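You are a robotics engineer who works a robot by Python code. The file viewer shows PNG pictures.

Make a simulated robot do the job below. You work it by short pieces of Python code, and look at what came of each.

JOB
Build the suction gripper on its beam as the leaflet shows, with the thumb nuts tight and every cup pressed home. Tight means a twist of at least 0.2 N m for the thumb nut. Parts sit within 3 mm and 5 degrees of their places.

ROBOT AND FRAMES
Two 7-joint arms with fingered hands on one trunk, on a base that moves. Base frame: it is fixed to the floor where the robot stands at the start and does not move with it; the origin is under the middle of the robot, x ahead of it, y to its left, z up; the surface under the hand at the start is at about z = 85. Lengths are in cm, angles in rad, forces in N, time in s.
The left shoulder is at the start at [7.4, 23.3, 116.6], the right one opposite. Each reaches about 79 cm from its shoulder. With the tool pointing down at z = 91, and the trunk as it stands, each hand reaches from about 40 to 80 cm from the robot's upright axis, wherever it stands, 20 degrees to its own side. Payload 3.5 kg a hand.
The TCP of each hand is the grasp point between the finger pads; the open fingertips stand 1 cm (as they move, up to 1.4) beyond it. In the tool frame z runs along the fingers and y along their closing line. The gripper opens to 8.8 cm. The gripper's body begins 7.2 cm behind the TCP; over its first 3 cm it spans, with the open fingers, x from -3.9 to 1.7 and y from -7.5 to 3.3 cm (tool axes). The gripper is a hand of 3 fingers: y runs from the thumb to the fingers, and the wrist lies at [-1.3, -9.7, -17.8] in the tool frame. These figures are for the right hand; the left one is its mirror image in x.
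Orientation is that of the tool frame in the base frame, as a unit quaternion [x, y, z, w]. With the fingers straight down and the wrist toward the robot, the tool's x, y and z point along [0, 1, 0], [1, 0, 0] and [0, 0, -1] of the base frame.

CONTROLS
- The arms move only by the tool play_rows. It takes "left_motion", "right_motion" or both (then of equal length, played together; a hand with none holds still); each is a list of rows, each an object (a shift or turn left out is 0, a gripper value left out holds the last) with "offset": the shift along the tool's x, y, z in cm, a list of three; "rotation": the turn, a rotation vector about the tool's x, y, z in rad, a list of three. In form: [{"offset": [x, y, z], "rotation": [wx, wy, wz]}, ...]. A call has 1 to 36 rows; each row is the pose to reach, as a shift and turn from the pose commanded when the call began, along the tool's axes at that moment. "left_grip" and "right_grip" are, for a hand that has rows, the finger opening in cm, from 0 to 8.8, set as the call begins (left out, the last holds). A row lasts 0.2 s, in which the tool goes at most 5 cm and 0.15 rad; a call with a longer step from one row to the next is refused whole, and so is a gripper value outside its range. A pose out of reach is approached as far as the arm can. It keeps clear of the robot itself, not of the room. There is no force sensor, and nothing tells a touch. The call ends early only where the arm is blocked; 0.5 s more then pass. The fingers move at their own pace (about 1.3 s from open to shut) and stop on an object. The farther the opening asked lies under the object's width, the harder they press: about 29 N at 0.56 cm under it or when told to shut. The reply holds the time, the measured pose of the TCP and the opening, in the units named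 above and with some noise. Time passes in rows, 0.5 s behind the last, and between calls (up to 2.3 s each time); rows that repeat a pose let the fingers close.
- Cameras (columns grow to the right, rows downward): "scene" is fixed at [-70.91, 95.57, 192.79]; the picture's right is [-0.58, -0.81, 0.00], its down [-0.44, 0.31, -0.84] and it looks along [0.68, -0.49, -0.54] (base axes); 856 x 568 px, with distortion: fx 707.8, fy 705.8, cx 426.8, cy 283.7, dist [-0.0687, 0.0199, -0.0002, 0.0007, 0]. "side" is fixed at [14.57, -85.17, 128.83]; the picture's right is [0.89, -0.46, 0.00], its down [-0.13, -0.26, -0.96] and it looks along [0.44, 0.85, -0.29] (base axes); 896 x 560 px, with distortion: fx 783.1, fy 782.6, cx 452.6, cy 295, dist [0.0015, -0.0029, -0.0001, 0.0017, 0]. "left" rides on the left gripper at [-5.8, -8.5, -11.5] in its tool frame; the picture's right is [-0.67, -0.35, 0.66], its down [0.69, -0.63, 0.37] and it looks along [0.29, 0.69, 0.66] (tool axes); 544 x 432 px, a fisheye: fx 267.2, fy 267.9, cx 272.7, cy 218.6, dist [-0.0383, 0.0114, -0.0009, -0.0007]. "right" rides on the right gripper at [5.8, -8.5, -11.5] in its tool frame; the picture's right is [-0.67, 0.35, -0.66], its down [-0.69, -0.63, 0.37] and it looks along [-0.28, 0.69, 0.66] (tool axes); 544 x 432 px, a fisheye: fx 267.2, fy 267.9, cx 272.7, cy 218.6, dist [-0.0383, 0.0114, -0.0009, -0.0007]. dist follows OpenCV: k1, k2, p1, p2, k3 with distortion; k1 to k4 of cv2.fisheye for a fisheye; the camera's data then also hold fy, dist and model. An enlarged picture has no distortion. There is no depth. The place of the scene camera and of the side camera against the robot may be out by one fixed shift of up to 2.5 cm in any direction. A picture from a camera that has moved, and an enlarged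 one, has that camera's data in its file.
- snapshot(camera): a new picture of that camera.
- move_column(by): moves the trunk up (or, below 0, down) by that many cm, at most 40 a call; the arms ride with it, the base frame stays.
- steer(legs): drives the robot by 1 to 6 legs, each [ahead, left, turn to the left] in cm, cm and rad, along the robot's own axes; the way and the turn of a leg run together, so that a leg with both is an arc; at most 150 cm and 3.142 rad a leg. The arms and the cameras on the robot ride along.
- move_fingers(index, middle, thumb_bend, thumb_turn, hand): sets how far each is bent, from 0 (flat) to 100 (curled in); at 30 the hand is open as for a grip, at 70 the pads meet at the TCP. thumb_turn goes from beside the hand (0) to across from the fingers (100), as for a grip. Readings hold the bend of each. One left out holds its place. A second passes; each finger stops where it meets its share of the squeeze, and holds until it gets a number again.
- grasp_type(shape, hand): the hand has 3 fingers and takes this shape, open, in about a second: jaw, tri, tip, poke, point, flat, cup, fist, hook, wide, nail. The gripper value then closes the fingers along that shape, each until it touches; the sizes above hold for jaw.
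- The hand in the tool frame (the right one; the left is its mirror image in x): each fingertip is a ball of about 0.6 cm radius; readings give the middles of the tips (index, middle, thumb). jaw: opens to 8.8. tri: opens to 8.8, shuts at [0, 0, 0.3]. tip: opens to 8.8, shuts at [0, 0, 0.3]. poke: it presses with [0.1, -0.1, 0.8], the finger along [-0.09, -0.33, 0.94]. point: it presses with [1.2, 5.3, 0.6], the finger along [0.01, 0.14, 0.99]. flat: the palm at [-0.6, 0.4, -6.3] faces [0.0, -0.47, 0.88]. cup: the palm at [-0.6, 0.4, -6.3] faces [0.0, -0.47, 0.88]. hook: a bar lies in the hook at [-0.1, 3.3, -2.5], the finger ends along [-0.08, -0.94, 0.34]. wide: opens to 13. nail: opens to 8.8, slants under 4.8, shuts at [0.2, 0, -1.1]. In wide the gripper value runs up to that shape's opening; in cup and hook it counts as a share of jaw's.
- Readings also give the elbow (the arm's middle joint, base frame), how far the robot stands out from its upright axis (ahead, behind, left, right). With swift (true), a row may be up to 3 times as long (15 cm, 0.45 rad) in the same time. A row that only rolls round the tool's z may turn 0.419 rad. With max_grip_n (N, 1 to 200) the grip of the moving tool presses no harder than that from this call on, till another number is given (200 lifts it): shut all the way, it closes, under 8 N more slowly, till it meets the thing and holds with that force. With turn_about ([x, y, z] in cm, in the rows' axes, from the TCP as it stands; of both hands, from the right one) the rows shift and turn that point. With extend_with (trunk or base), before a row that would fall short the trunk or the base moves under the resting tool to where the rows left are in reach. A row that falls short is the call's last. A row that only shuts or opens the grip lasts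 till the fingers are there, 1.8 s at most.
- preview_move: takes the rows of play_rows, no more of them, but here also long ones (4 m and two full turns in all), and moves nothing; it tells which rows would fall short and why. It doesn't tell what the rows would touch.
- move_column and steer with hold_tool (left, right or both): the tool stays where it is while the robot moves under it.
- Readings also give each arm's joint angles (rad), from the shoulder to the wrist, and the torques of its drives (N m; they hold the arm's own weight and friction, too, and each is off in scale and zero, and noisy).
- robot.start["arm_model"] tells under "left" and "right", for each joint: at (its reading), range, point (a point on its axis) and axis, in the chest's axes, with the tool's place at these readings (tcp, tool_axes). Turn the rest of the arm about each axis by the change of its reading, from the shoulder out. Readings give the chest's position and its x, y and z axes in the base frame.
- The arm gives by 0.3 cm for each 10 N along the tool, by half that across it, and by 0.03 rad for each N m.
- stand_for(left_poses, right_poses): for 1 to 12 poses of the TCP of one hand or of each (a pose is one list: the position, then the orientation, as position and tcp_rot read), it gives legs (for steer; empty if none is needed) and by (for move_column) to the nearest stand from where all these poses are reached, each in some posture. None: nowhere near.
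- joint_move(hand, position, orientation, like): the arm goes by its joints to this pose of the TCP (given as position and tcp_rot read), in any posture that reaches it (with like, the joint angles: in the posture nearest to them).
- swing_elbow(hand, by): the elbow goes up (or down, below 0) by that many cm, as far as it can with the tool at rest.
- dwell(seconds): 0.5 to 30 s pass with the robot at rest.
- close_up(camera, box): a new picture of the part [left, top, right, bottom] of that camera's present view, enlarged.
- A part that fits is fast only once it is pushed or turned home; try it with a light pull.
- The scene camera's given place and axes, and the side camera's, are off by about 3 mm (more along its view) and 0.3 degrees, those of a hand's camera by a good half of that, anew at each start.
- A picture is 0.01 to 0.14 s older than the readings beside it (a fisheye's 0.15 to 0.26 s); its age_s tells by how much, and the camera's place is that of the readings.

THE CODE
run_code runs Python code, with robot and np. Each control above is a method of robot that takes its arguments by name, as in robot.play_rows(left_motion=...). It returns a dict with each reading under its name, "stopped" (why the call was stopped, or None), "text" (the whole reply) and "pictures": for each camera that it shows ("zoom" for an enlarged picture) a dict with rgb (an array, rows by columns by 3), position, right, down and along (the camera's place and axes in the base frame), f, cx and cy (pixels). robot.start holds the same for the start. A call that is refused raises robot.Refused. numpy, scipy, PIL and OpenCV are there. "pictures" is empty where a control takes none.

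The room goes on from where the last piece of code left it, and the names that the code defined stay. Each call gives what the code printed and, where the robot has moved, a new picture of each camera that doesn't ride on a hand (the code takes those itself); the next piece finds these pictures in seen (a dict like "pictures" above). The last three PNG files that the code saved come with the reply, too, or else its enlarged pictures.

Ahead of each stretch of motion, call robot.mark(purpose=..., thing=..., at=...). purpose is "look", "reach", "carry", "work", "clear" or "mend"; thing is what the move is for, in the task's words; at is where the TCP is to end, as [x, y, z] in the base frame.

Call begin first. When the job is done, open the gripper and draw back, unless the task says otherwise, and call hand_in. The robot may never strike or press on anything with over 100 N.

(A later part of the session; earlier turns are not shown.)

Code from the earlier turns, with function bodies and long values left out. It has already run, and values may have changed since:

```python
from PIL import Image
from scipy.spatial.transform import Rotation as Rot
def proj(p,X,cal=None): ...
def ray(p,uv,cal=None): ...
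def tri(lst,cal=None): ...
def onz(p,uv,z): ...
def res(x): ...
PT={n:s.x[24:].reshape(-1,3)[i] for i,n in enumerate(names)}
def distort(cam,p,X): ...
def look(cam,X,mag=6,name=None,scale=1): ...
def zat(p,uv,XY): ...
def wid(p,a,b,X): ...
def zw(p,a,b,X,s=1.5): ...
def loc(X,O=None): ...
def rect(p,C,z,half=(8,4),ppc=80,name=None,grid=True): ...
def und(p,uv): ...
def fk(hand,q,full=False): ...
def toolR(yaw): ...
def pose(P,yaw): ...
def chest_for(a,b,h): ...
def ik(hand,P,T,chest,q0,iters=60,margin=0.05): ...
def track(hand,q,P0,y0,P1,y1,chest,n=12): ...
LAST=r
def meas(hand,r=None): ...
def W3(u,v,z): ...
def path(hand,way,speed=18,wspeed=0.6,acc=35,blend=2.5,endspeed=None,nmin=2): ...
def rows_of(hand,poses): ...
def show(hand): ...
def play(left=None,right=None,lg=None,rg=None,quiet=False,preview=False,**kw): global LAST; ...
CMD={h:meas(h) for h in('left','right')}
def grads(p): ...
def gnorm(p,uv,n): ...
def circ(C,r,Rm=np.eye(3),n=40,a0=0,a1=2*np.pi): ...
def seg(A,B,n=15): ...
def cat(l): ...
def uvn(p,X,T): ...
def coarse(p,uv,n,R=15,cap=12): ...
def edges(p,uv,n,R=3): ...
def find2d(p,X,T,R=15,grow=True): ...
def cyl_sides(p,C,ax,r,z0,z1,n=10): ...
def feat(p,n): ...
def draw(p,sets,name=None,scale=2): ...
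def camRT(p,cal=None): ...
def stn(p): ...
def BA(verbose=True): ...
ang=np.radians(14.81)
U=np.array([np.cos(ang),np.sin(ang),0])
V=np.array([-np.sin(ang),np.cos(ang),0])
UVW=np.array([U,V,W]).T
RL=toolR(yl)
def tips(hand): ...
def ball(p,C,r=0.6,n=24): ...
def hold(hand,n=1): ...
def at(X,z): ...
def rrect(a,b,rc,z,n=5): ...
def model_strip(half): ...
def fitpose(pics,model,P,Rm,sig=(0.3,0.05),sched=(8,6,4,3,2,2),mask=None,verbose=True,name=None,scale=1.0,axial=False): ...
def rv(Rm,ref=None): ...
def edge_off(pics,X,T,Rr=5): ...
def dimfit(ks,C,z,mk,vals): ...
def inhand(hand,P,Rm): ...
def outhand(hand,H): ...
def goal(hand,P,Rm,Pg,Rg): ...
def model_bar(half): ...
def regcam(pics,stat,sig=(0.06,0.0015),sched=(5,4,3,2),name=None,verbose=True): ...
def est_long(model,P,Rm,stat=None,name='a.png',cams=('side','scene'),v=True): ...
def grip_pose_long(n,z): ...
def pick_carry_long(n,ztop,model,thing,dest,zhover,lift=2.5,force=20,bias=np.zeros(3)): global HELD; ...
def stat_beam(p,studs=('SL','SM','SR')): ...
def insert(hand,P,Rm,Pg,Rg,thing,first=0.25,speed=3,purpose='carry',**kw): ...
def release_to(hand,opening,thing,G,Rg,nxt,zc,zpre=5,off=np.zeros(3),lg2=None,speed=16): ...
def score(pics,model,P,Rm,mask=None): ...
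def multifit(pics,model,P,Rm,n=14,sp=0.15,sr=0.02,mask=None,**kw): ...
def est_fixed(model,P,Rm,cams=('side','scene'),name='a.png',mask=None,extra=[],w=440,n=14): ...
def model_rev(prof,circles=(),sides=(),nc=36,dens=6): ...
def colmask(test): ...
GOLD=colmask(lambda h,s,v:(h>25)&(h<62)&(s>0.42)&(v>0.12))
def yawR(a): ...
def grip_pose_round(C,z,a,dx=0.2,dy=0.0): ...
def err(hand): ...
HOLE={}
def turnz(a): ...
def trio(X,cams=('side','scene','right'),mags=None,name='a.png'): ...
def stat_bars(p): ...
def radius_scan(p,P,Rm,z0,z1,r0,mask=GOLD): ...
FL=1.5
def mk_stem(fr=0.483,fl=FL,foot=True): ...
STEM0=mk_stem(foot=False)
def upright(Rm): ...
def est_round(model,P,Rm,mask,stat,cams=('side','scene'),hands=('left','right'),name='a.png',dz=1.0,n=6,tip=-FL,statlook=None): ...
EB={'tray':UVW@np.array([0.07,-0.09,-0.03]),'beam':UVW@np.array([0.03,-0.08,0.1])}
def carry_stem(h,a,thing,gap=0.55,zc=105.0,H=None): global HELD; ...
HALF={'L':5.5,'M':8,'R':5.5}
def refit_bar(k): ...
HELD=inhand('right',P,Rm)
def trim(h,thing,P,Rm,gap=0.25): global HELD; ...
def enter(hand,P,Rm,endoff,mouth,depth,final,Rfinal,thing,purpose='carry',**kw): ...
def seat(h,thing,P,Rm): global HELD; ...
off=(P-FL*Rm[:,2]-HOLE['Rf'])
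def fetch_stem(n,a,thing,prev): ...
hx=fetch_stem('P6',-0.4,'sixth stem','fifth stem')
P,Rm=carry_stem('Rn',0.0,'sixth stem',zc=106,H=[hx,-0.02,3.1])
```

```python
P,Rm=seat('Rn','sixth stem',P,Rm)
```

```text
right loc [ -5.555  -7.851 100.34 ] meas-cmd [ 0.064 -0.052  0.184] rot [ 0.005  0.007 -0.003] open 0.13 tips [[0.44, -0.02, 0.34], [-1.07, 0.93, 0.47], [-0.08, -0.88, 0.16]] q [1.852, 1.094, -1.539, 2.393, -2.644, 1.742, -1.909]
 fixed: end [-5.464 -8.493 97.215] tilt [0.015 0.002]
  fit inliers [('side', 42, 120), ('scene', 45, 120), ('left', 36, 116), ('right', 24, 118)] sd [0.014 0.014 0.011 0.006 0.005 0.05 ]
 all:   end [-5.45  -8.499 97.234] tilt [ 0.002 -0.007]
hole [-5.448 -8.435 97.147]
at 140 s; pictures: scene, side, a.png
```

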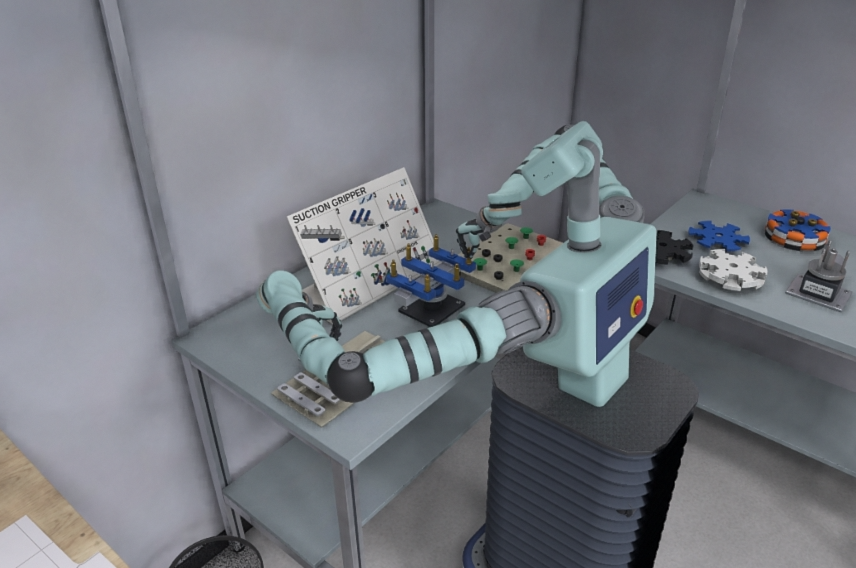

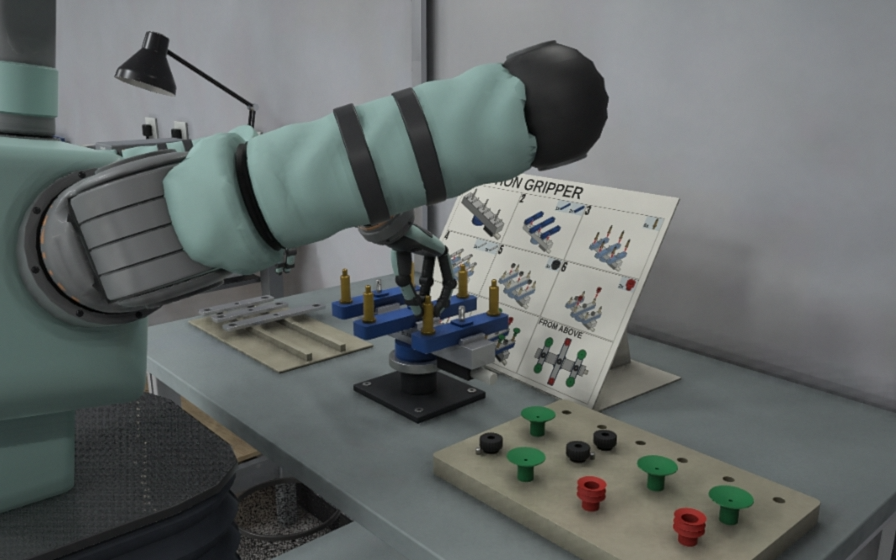

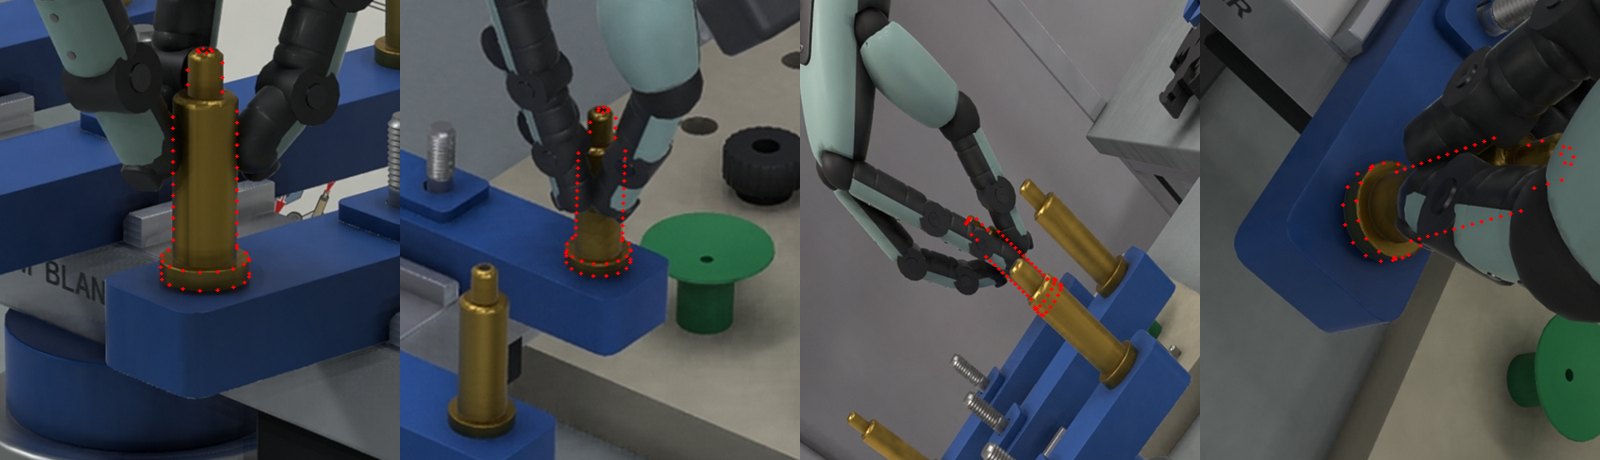

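```python
c=CMD['right'][0]; WR=W3(-4,-23,110)
robot.mark(purpose='clear',thing='sixth stem',at=WR.tolist())
play(right=hold('right'),rg=2.8,quiet=True)
pR=path('right',[(at(c,106),CMD['right'][1],4),(WR,yawR(0.15))],speed=15)
G=at(PT['K3c'],87.14)-1.25*U-0.1*V
pL=path('left',[(G+[0,0,2.3],RL)],speed=6,acc=15)
robot.mark(purpose='reach',thing='long strip',at=(G+[0,0,2.3]).tolist())
play(left=pL,right=pR,lg=3.6,rg=4.2)
STM={}
for h in HOLE:
    STM[h]=est_round(STEM0,HOLE[h],UVW,GOLD,stat_bars,hands=(),tip=4.7,name=None,n=2,dz=2)
    print(h,'base',loc(STM[h][0]),'hole',loc(HOLE[h]))
p=look('side',PT['K3c'],6); im1=draw(p,[(proj(p,ball(p,t)[0]),(255,0,0)) for t in tips('left')],None,1)
p=look('left',PT['K3c'],2.5); im2=draw(p,[(proj(p,ball(p,t)[0]),(255,0,0)) for t in tips('left')]+[(proj(p,cat([seg(W3(u,30,86.56),W3(u,45,86.56),40) for u in(-5.5,-4.5,.5,1.5)])[0]),(0,255,255)),(proj(p,feat(p,'K3c')[0]),(255,255,0))],None,1)
Image.fromarray(np.hstack([im1[:544],im2])).save('b.png')
```

```text
left loc [-1.442 37.711 89.4  ] meas-cmd [-0.087  0.038 -0.04 ] rot [-0.002 -0.002 -0.006] open 3.6 tips [[-0.53, 2.36, 0.27], [0.87, 2.45, 0.34], [0.0, -2.4, 0.25]] q [0.709, 1.248, -0.536, 1.548, 2.447, -1.646, -0.801]
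right loc [ -3.929 -23.062 109.99 ] meas-cmd [ 0.071 -0.062 -0.01 ] rot [0.004 0.004 0.005] open 4.18 tips [[0.5, 2.72, 0.4], [-0.97, 2.72, 0.32], [0.02, -2.91, 0.16]] q [1.819, 1.749, -1.351, 2.264, -1.997, 1.328, -2.655]
 fixed: end [  5.5     8.522 101.864] tilt [ 0.    -0.004]
  fit inliers [('side', 80, 119), ('scene', 73, 120)] sd [0.016 0.023 0.016 0.008 0.006 0.05 ]
 all:   end [  5.5     8.528 101.877] tilt [-0.001 -0.001]
Lf base [ 5.504  8.533 97.177] hole [ 5.489  8.534 97.139]
 fixed: end [ -5.545   8.504 101.855] tilt [-0.002 -0.004]
  fit inliers [('side', 78, 120), ('scene', 67, 119)] sd [0.014 0.023 0.013 0.008 0.005 0.05 ]
 all:   end [ -5.545   8.503 101.853] tilt [-0.002 -0.004]
Ln base [-5.535  8.523 97.153] hole [-5.511  8.516 97.138]
 fixed: end [  7.976  -0.065 101.868] tilt [-0.001  0.001]
  fit inliers [('side', 87, 120), ('scene', 79, 120)] sd [0.016 0.02  0.013 0.008 0.006 0.05 ]
 all:   end [  7.975  -0.066 101.868] tilt [-0.002  0.001]
Mf base [ 7.982 -0.073 97.168] hole [ 8.003 -0.036 97.143]
 fixed: end [ -7.977  -0.08  101.837] tilt [ 0.007 -0.004]
  fit inliers [('side', 52, 119), ('scene', 65, 119)] sd [0.019 0.025 0.013 0.009 0.007 0.05 ]
 all:   end [ -7.978  -0.082 101.837] tilt [ 0.007 -0.006]
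Mn base [-8.01  -0.054 97.138] hole [-7.997 -0.035 97.146]
 fixed: end [  5.577  -8.49  101.858] tilt [-0.002 -0.001]
  fit inliers [('side', 59, 120), ('scene', 81, 119)] sd [0.019 0.022 0.014 0.009 0.007 0.05 ]
 all:   end [  5.58   -8.486 101.857] tilt [-0.001  0.   ]
Rf base [ 5.584 -8.486 97.157] hole [ 5.552 -8.455 97.14 ]
 fixed: end [ -5.437  -8.473 101.853] tilt [ 0.002 -0.001]
  fit inliers [('side', 48, 119), ('scene', 74, 119)] sd [0.018 0.023 0.015 0.008 0.006 0.05 ]
 all:   end [ -5.437  -8.473 101.851] tilt [ 0.003 -0.002]
Rn base [-5.452 -8.465 97.151] hole [-5.448 -8.435 97.147]
at 145 s; pictures: scene, side, b.png
```

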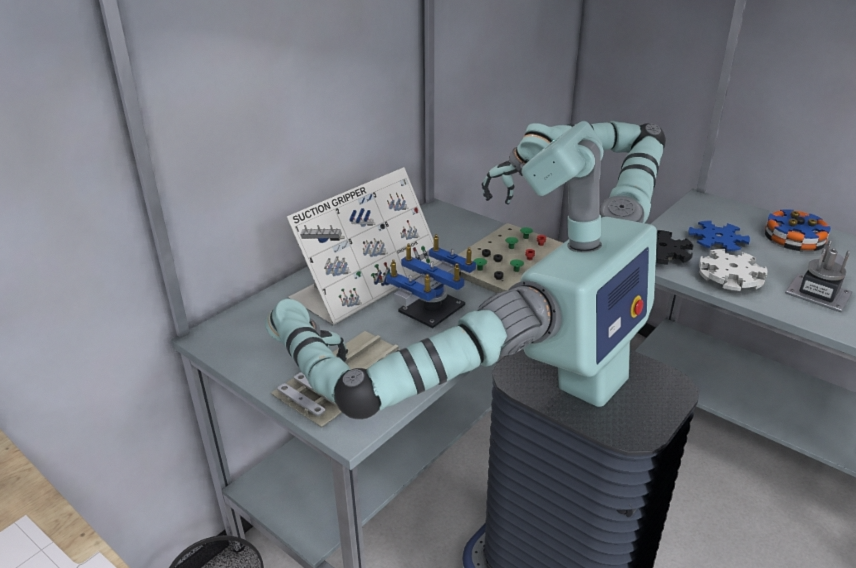

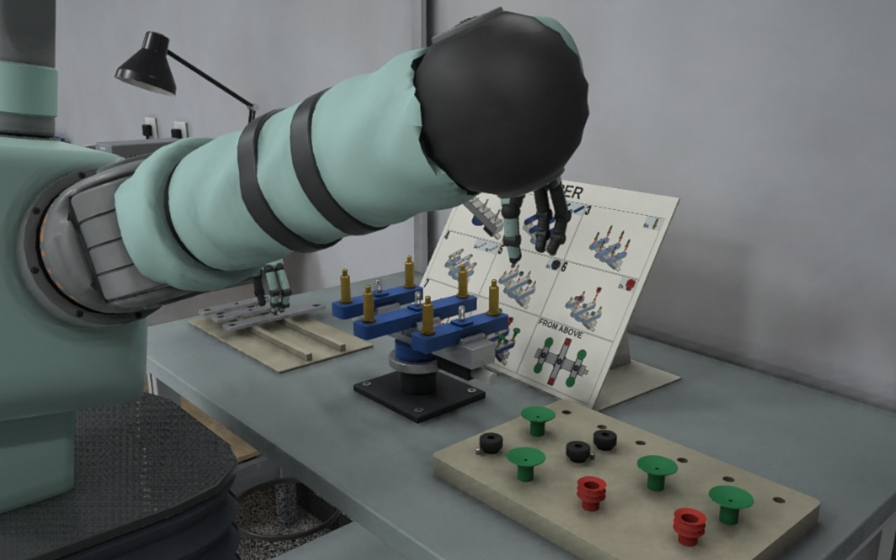

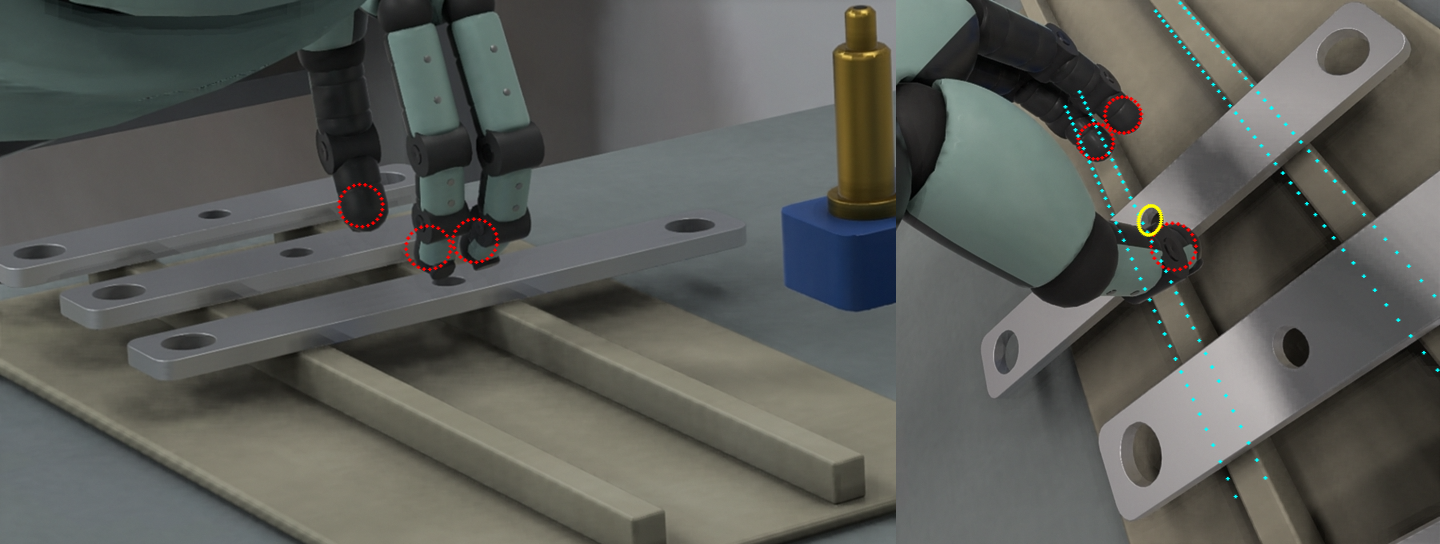

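```python
def model_strip(half):
    def f(c):
        l=[circ([-half,0,0],0.73,n=40),circ([half,0,0],0.73,n=40),circ([0,0,0],0.47,n=30),rrect(half+1.39,1.18,0.5,0)]
        s=np.sign(c[1]); l.append(seg([-half-.8,1.19*s,-0.58],[half+.8,1.19*s,-0.58],30))
        return cat(l)
    return f
G=at(G,87.19)
robot.mark(purpose='reach',thing='long strip',at=G.tolist())
play(left=path('left',[(G-np.array([-0.06,0.0,-0.06]),RL)],speed=4,acc=10))
play(left=hold('left'),lg=0,max_grip_n=15)
P,Rm=est_fixed(model_strip(8),at(PT['K3c'],87.15),UVW,cams=('side',),extra=[look('left',PT['K3c'],2.2)],n=4)
look('side',PT['K3c'],6,'b.png',1.5);
```

```text
left loc [-1.297 37.673 87.28 ] meas-cmd [0.    0.015 0.03 ] rot [-0.004 -0.001 -0.006] open 3.6 tips [[-0.53, 2.36, 0.27], [0.87, 2.45, 0.34], [0.0, -2.4, 0.25]] q [0.684, 1.211, -0.541, 1.518, 2.407, -1.625, -0.84]
left loc [-1.264 37.643 87.3  ] meas-cmd [ 0.034 -0.015  0.05 ] rot [-0.002 -0.002 -0.006] open 2.03 tips [[-0.52, 1.53, 0.35], [1.03, 1.53, 0.19], [0.03, -1.7, 0.17]] q [0.684, 1.211, -0.541, 1.518, 2.407, -1.625, -0.84]
  fit inliers [('side', 122, 230), ('left', 144, 230)] sd [0.012 0.009 0.007 0.007 0.002 0.001]
 fixed [-0.067 37.881 87.109] [ 0.006 -0.001  0.022]
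at 147 s; pictures: scene, side, a.png, b.png
```

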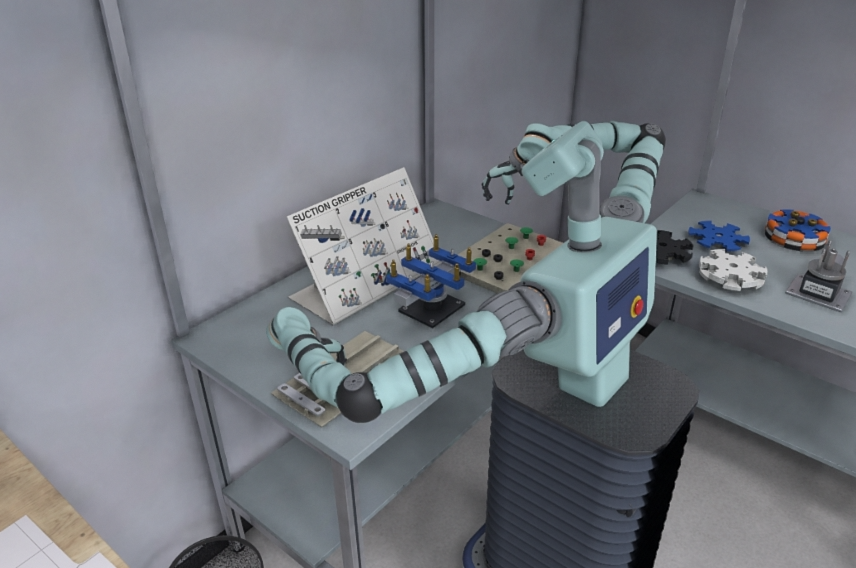

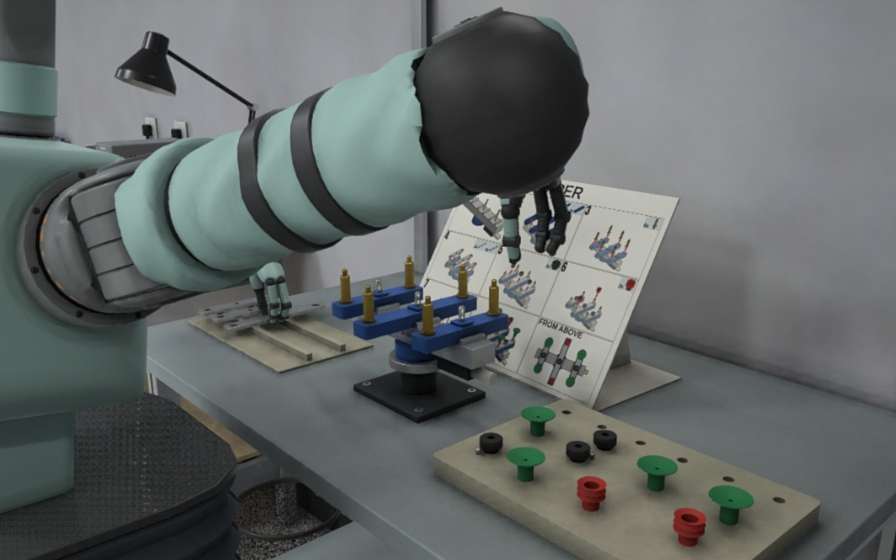

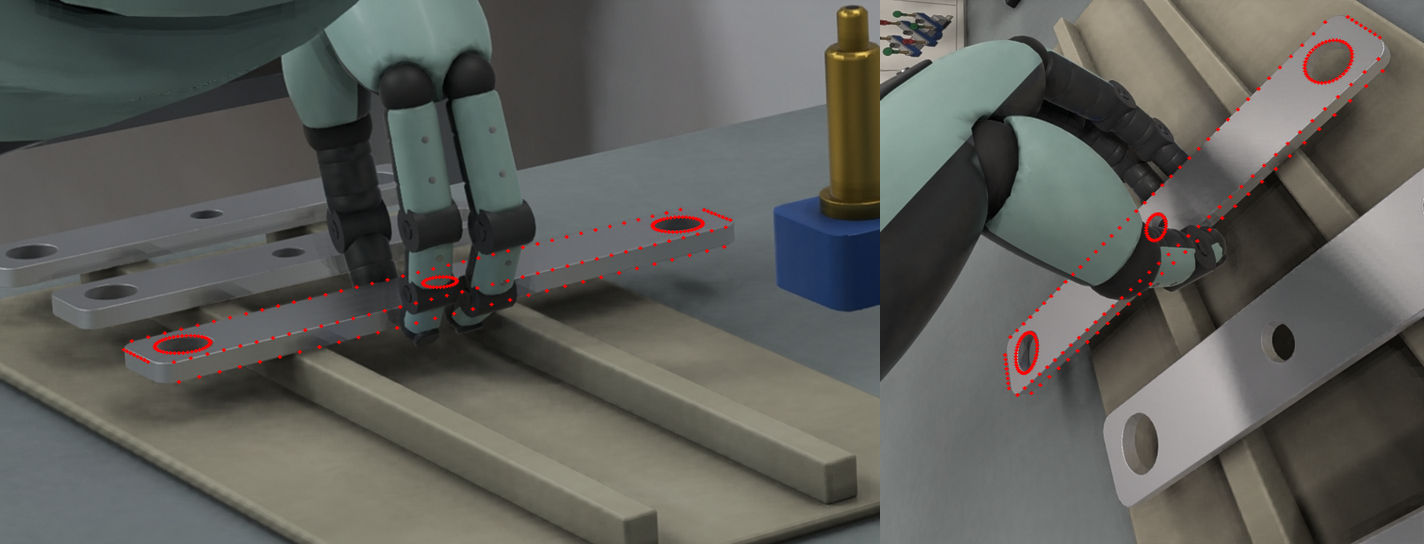

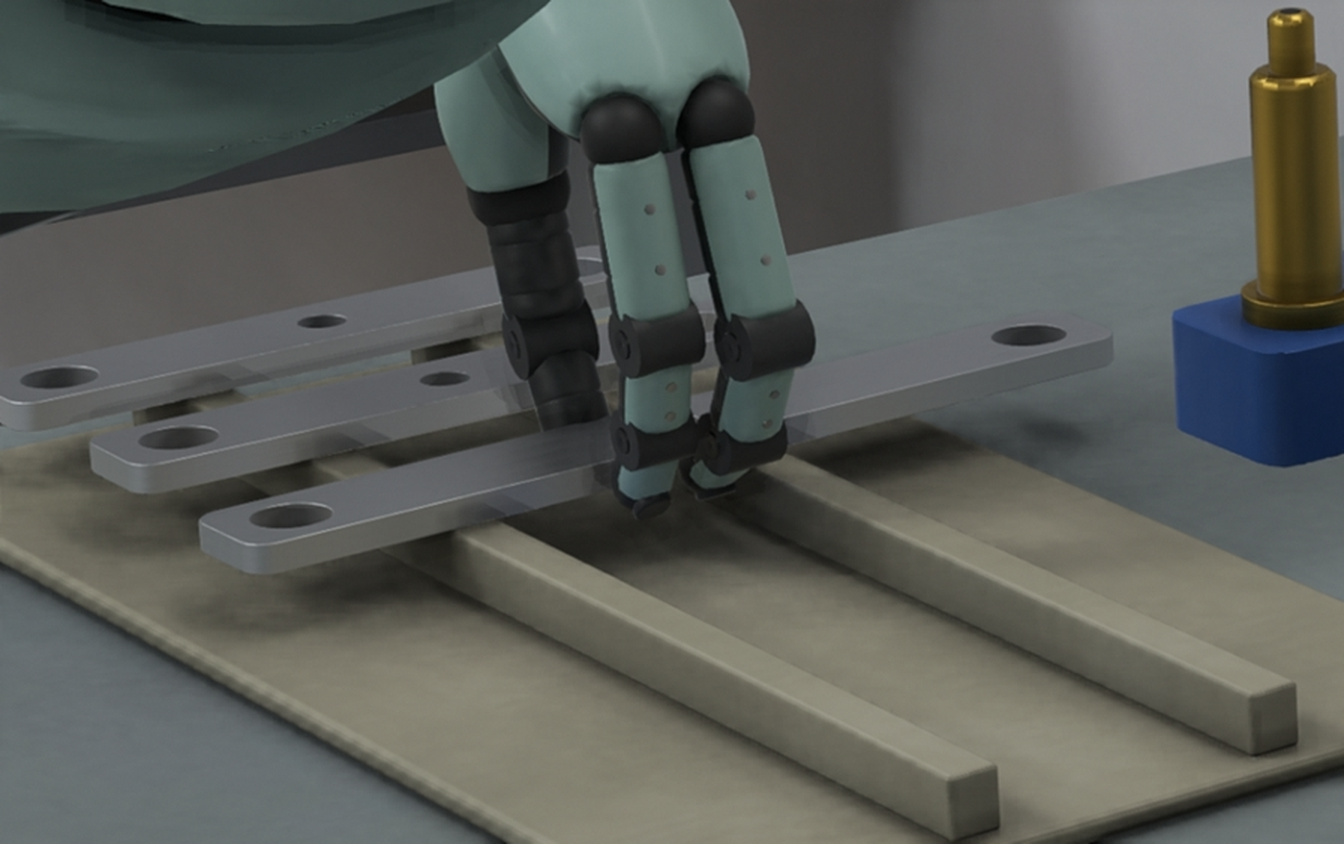

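```python
def carry_strip(P,Rm,k,thing,bias):
    global HELD
    HELD=inhand('left',P,Rm)
    C=(STM[k+'f'][0]+STM[k+'n'][0])/2
    Pg,Rg=goal('left',P,Rm,at(C,101.86+0.58+0.5)+bias,UVW); c=CMD['left'][0]
    pp=path('left',[(at(c,Pg[2]+3),None,8),(Pg+[0,0,3],None,2.5),(Pg,Rg)],speed=15,acc=20,endspeed=15)
    robot.mark(purpose='carry',thing=thing,at=Pg.tolist())
    play(left=pp)
    P,Rm=est_strip(k,*outhand('left',HELD)); HELD=inhand('left',P,Rm); return P,Rm
def est_strip(k,P,Rm,name='a.png'):
    m=model_strip(HALF[k])
    hp=[look('left',P,2.2),look('left',W3(0,loc(P)[1],97),2.2)]; regcam(hp,stat_bars,sig=(0.08,0.002),sched=(10,8,6,4,3,2),verbose=False)
    P,Rm=est_fixed(m,P,Rm,extra=[hp[0]],name=name)
    Pa,Ra=est_fixed(m,P,Rm,name=None,n=1)
    for s,nm in((1,'f'),(-1,'n')): print('   hole - stem',nm,(P+Rm[:,0]*HALF[k]*s-STM[k+nm][0]-4.7*STM[k+nm][1][:,2])@UVW,(Pa+Ra[:,0]*HALF[k]*s-STM[k+nm][0]-4.7*STM[k+nm][1][:,2])@UVW)
    return P,Rm
P,Rm=carry_strip(P,Rm,'M','long strip',0.05*U-0.1*V)
```

```text
left loc [ -1.254  -0.424 103.03 ] meas-cmd [-0.055 -0.065 -0.054] rot [-0.001 -0.007 -0.006] open 1.78 tips [[-0.59, 1.34, 0.35], [0.93, 1.36, 0.27], [-0.04, -1.67, 0.26]] q [1.473, 0.613, -0.913, 1.627, 2.087, -1.489, 0.091]
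  fit inliers [('side', 51, 230), ('scene', 105, 230), ('left', 70, 230)] sd [0.016 0.013 0.007 0.008 0.003 0.002]
 fixed [ -0.117  -0.188 102.926] [0.008 0.035 0.038]
  fit inliers [('side', 80, 230), ('scene', 146, 230)] sd [0.016 0.015 0.007 0.007 0.002 0.002]
 fixed [ -0.123  -0.188 102.912] [0.008 0.048 0.013]
   hole - stem f [-0.102  0.18   0.781] [-0.107 -0.014  0.659]
   hole - stem n [-0.129 -0.408  1.366] [-0.135 -0.213  1.459]
at 153 s; pictures: scene, side, a.png
```

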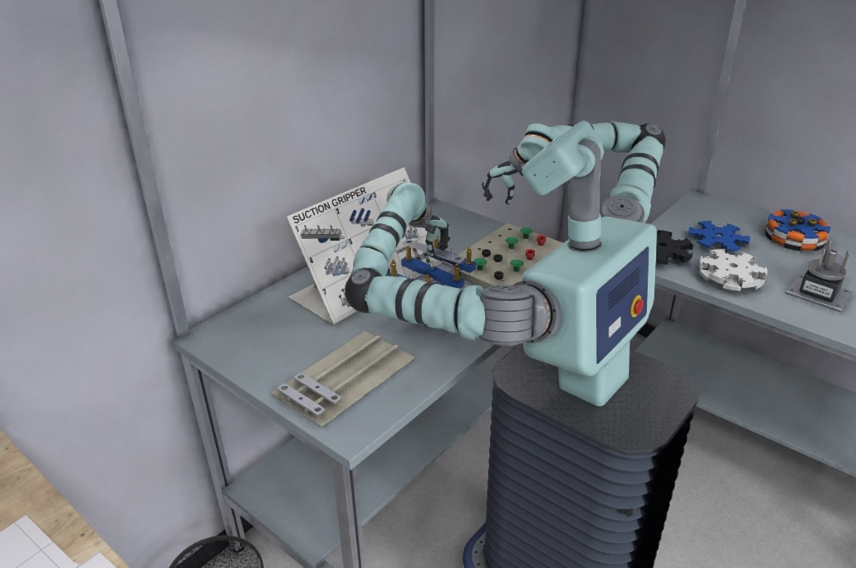

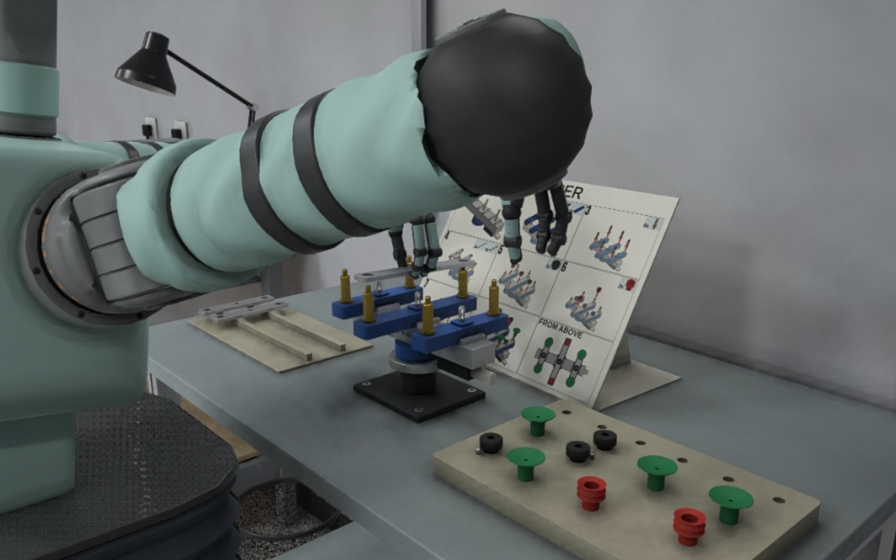

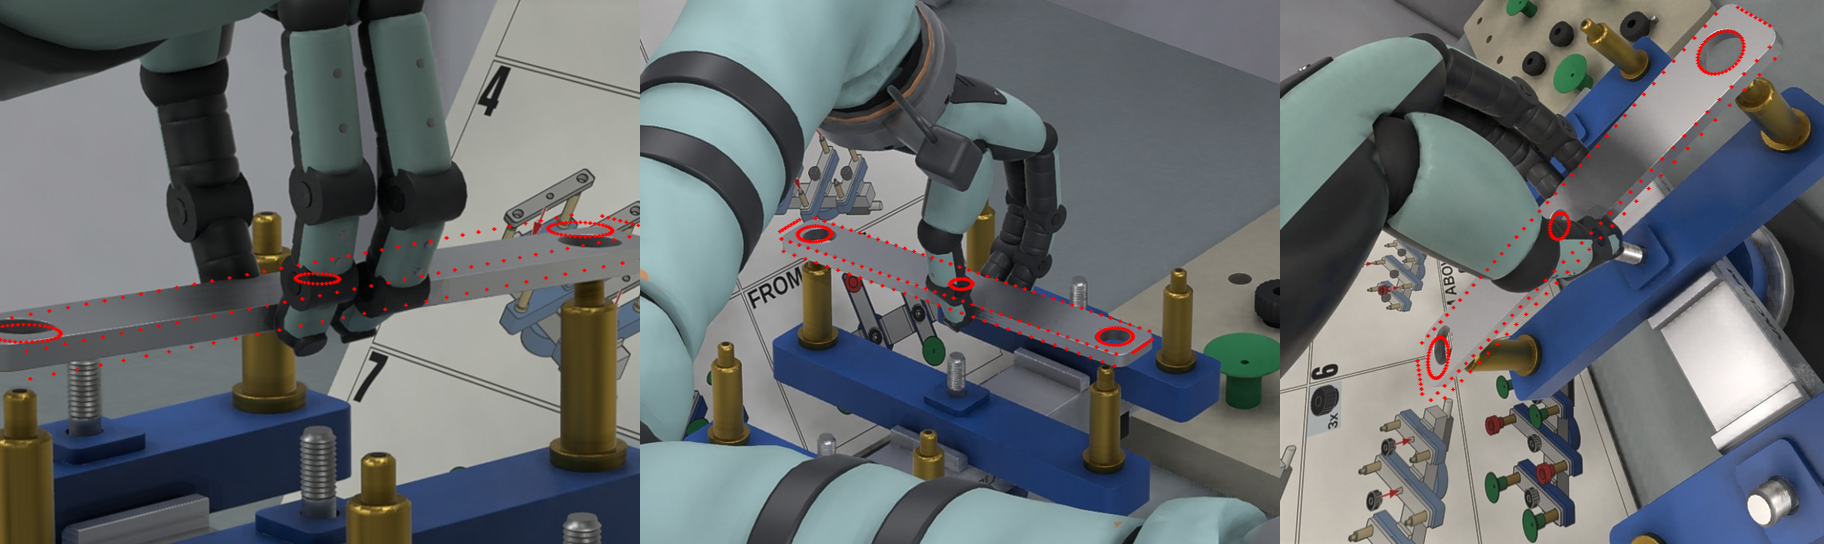

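```python
def est_strip(k,P,Rm,name='a.png',n=25,sr=0.025):
    m=model_strip(HALF[k])
    hp=[look('left',P,2.0),look('left',W3(0,loc(P)[1],97),2.2)]; regcam(hp,stat_bars,sig=(0.08,0.002),sched=(10,8,6,4,3,2),verbose=False)
    fx=[look(c,P,6) for c in('side','scene')]
    for i in range(2): P,Rm=multifit(fx+hp[:1],m,P,Rm,n=n,sr=sr/(1+i),sp=0.12/(1+i),sig=(0.3,0.1))
    Pa,Ra=fitpose(fx,m,P,Rm,sched=(4,3,2,2)); P,Rm=fitpose(fx+hp[:1],m,P,Rm,sched=(3,2,2))
    print(' all',loc(P),rv(Rm),'fixed',loc(Pa),rv(Ra))
    for s,nm in((1,'f'),(-1,'n')): print('   hole - stem',nm,(P+Rm[:,0]*HALF[k]*s-STM[k+nm][0]-4.7*STM[k+nm][1][:,2])@UVW,(Pa+Ra[:,0]*HALF[k]*s-STM[k+nm][0]-4.7*STM[k+nm][1][:,2])@UVW)
    ims=[]
    for p,w in zip(fx+hp[:1],(430,230,272)):
        im=draw(p,[(proj(p,m(Rm.T@(camRT(p)[1]-P))[0]@Rm.T+P),(255,0,0))],None,1.0)[:544]; c=im.shape[1]//2; ims.append(im[:,c-w:c+w])
    if name: Image.fromarray(np.hstack(ims)).save(name)
    return P,Rm
P,Rm=est_strip('M',W3(-0.12,-0.19,102.91),Rot.from_rotvec(UVW@[0.008,0.048,0.013]).as_matrix()@UVW)
```

```text
fit inliers [('side', 145, 230), ('scene', 176, 230)] sd [0.013 0.013 0.006 0.005 0.002 0.002]
  fit inliers [('side', 143, 230), ('scene', 115, 230), ('left', 109, 230)] sd [0.011 0.011 0.005 0.005 0.002 0.002]
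 all [ -0.128  -0.302 102.884] [-0.001  0.056  0.013] fixed [ -0.123  -0.244 102.865] [0.002 0.055 0.005]
   hole - stem f [-0.116 -0.135  0.565] [-0.109 -0.134  0.559]
   hole - stem n [-0.137 -0.321  1.499] [-0.133 -0.205  1.465]
at 153 s; pictures: a.png
```

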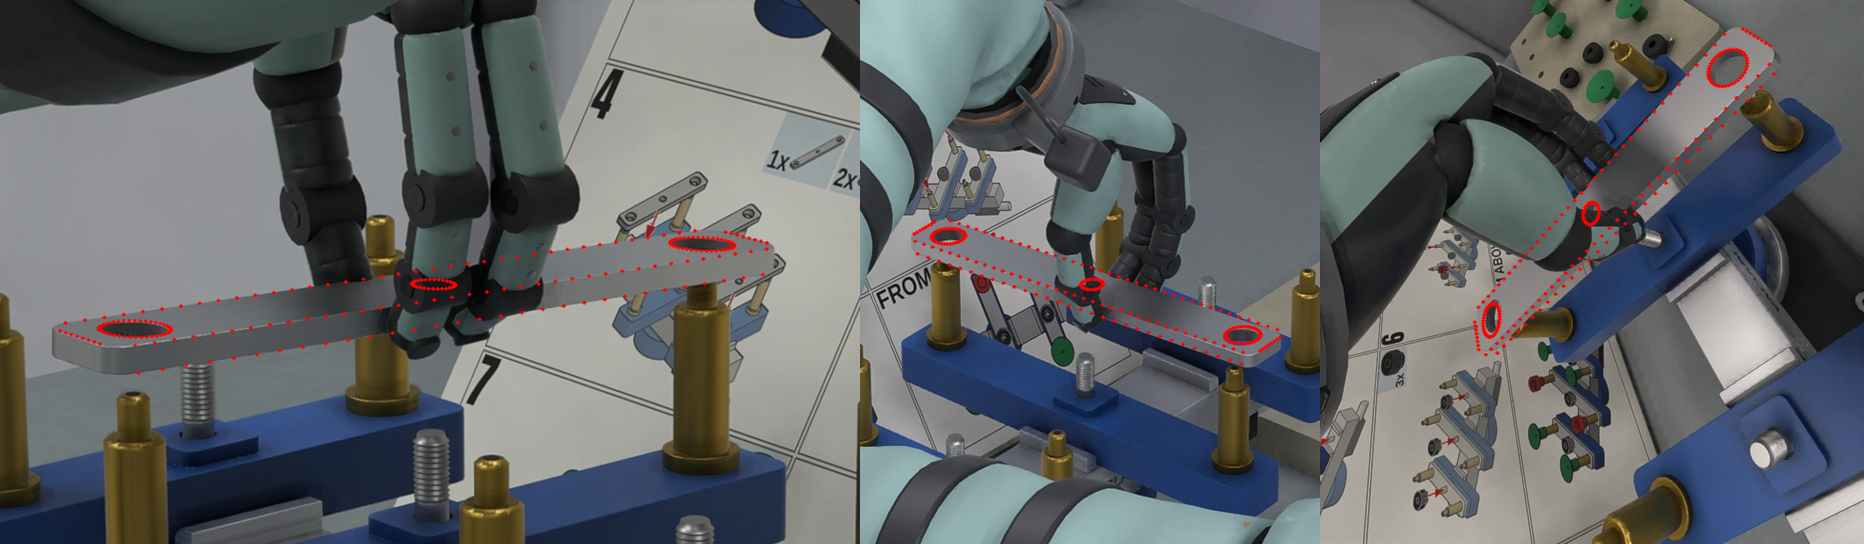

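```python
def est_strip(k,P,Rm,name='a.png',n=20,sr=0.02):
    m=model_strip(HALF[k])
    fx=[look(c,P,6) for c in('side','scene')]
    for i in range(2): P,Rm=multifit(fx,m,P,Rm,n=n,sr=sr/(1+i),sp=0.12/(1+i),sig=(0.3,0.1))
    P,Rm=fitpose(fx,m,P,Rm,sched=(3,2,2))
    print(' strip',loc(P),rv(Rm))
    for s,nm in((1,'f'),(-1,'n')): print('   hole - stem',nm,(P+Rm[:,0]*HALF[k]*s-STM[k+nm][0]-4.7*STM[k+nm][1][:,2])@UVW)
    ims=[]
    for p,w in zip(fx+[look('left',P,2.0)],(430,230,272)):
        im=draw(p,[(proj(p,m(Rm.T@(camRT(p)[1]-P))[0]@Rm.T+P)[::2],(255,0,0))] if p['cam']!='left' else [],None,1.0)[:544]; c=im.shape[1]//2; ims.append(im[:,c-w:c+w])
    if name: Image.fromarray(np.hstack(ims)).save(name)
    return P,Rm
def strip_goal(k,z):
    a,b=[STM[k+n][0]+3.7*STM[k+n][1][:,2] for n in'fn']; d=a-b
    return at((a+b)/2,z),turnz(np.arctan2(d[1],d[0])-ang)@UVW
def strip_trim(k,thing,P,Rm):
    global HELD
    HELD=inhand('left',P,Rm)
    P1,R1=goal('left',P,Rm,*strip_goal(k,P[2]-0.25)); P2,R2=goal('left',P,Rm,*strip_goal(k,101.8))
    robot.mark(purpose='carry',thing=thing,at=P2.tolist())
    play(left=path('left',[(P1,R1,0.15),(P2,R2)],speed=2.5,wspeed=0.2,acc=8))
    P,Rm=est_strip(k,*outhand('left',HELD)); HELD=inhand('left',P,Rm); return P,Rm
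P,Rm=strip_trim('M','long strip',W3(-0.123,-0.25,102.865),Rot.from_rotvec(UVW@[0.002,0.055,0.006]).as_matrix()@UVW)
```

```text
left loc [ -1.295  -0.227 101.88 ] meas-cmd [-0.204 -0.053 -0.08 ] rot [ 0.001 -0.006 -0.004] open 1.78 tips [[-0.59, 1.34, 0.35], [0.93, 1.36, 0.27], [-0.04, -1.67, 0.26]] q [1.442, 0.623, -0.913, 1.674, 2.016, -1.459, 0.073]
  fit inliers [('side', 137, 230), ('scene', 167, 230)] sd [0.012 0.012 0.006 0.006 0.002 0.002]
 strip [ -0.086   0.045 101.895] [-0.009  0.001 -0.   ]
   hole - stem f [-0.061  0.11   0.022]
   hole - stem n [-0.108  0.128  0.061]
at 155 s; pictures: scene, side, a.png
```

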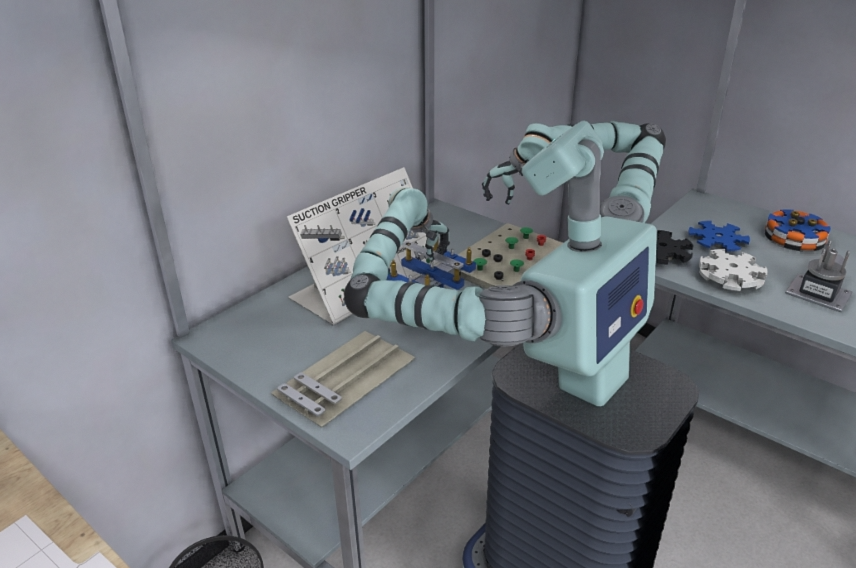

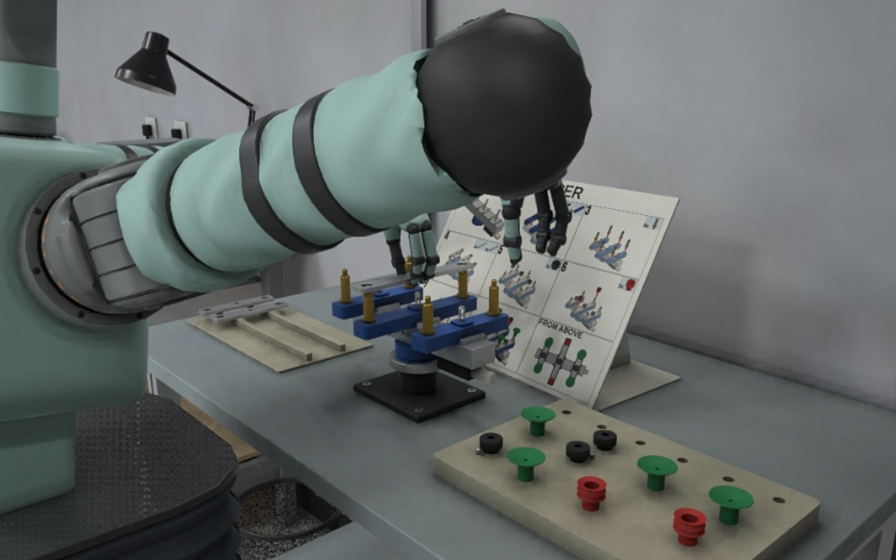

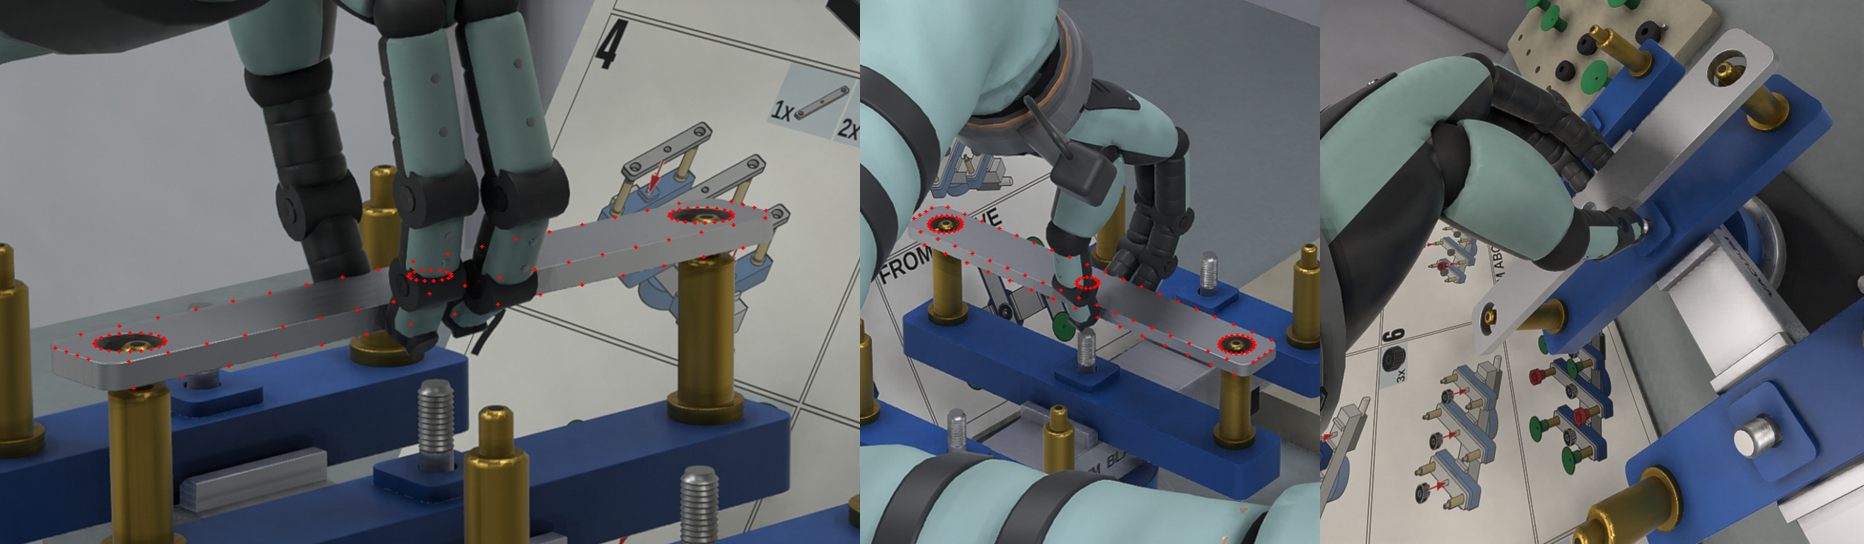

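```python
def strip_seat(k,thing,P,Rm):
    Pg,Rg=strip_goal(k,98.13+0.25); Pg=at((Pg+PT['S'+k])/2,Pg[2])
    insert('left',P,Rm,Pg,Rg,thing,first=0.1,speed=2.5)
    return est_strip(k,*outhand('left',HELD))
P,Rm=strip_seat('M','long strip',P,Rm)
```

```text
left loc [-1.242 -0.417 98.55 ] meas-cmd [-0.235 -0.161  0.108] rot [ 0.001 -0.003 -0.003] open 0.54 tips [[-0.4, 0.5, 0.3], [0.91, 0.27, 0.18], [0.0, -0.1, -0.08]] q [1.377, 0.593, -0.927, 1.67, 1.937, -1.436, 0.052]
  fit inliers [('side', 44, 230), ('scene', 73, 230)] sd [0.026 0.019 0.009 0.009 0.003 0.003]
 strip [-0.064 -0.522 98.842] [-0.015 -0.001  0.001]
   hole - stem f [-0.038 -0.447 -3.019]
   hole - stem n [-0.086 -0.449 -3.004]
at 157 s; pictures: scene, side, a.png
```

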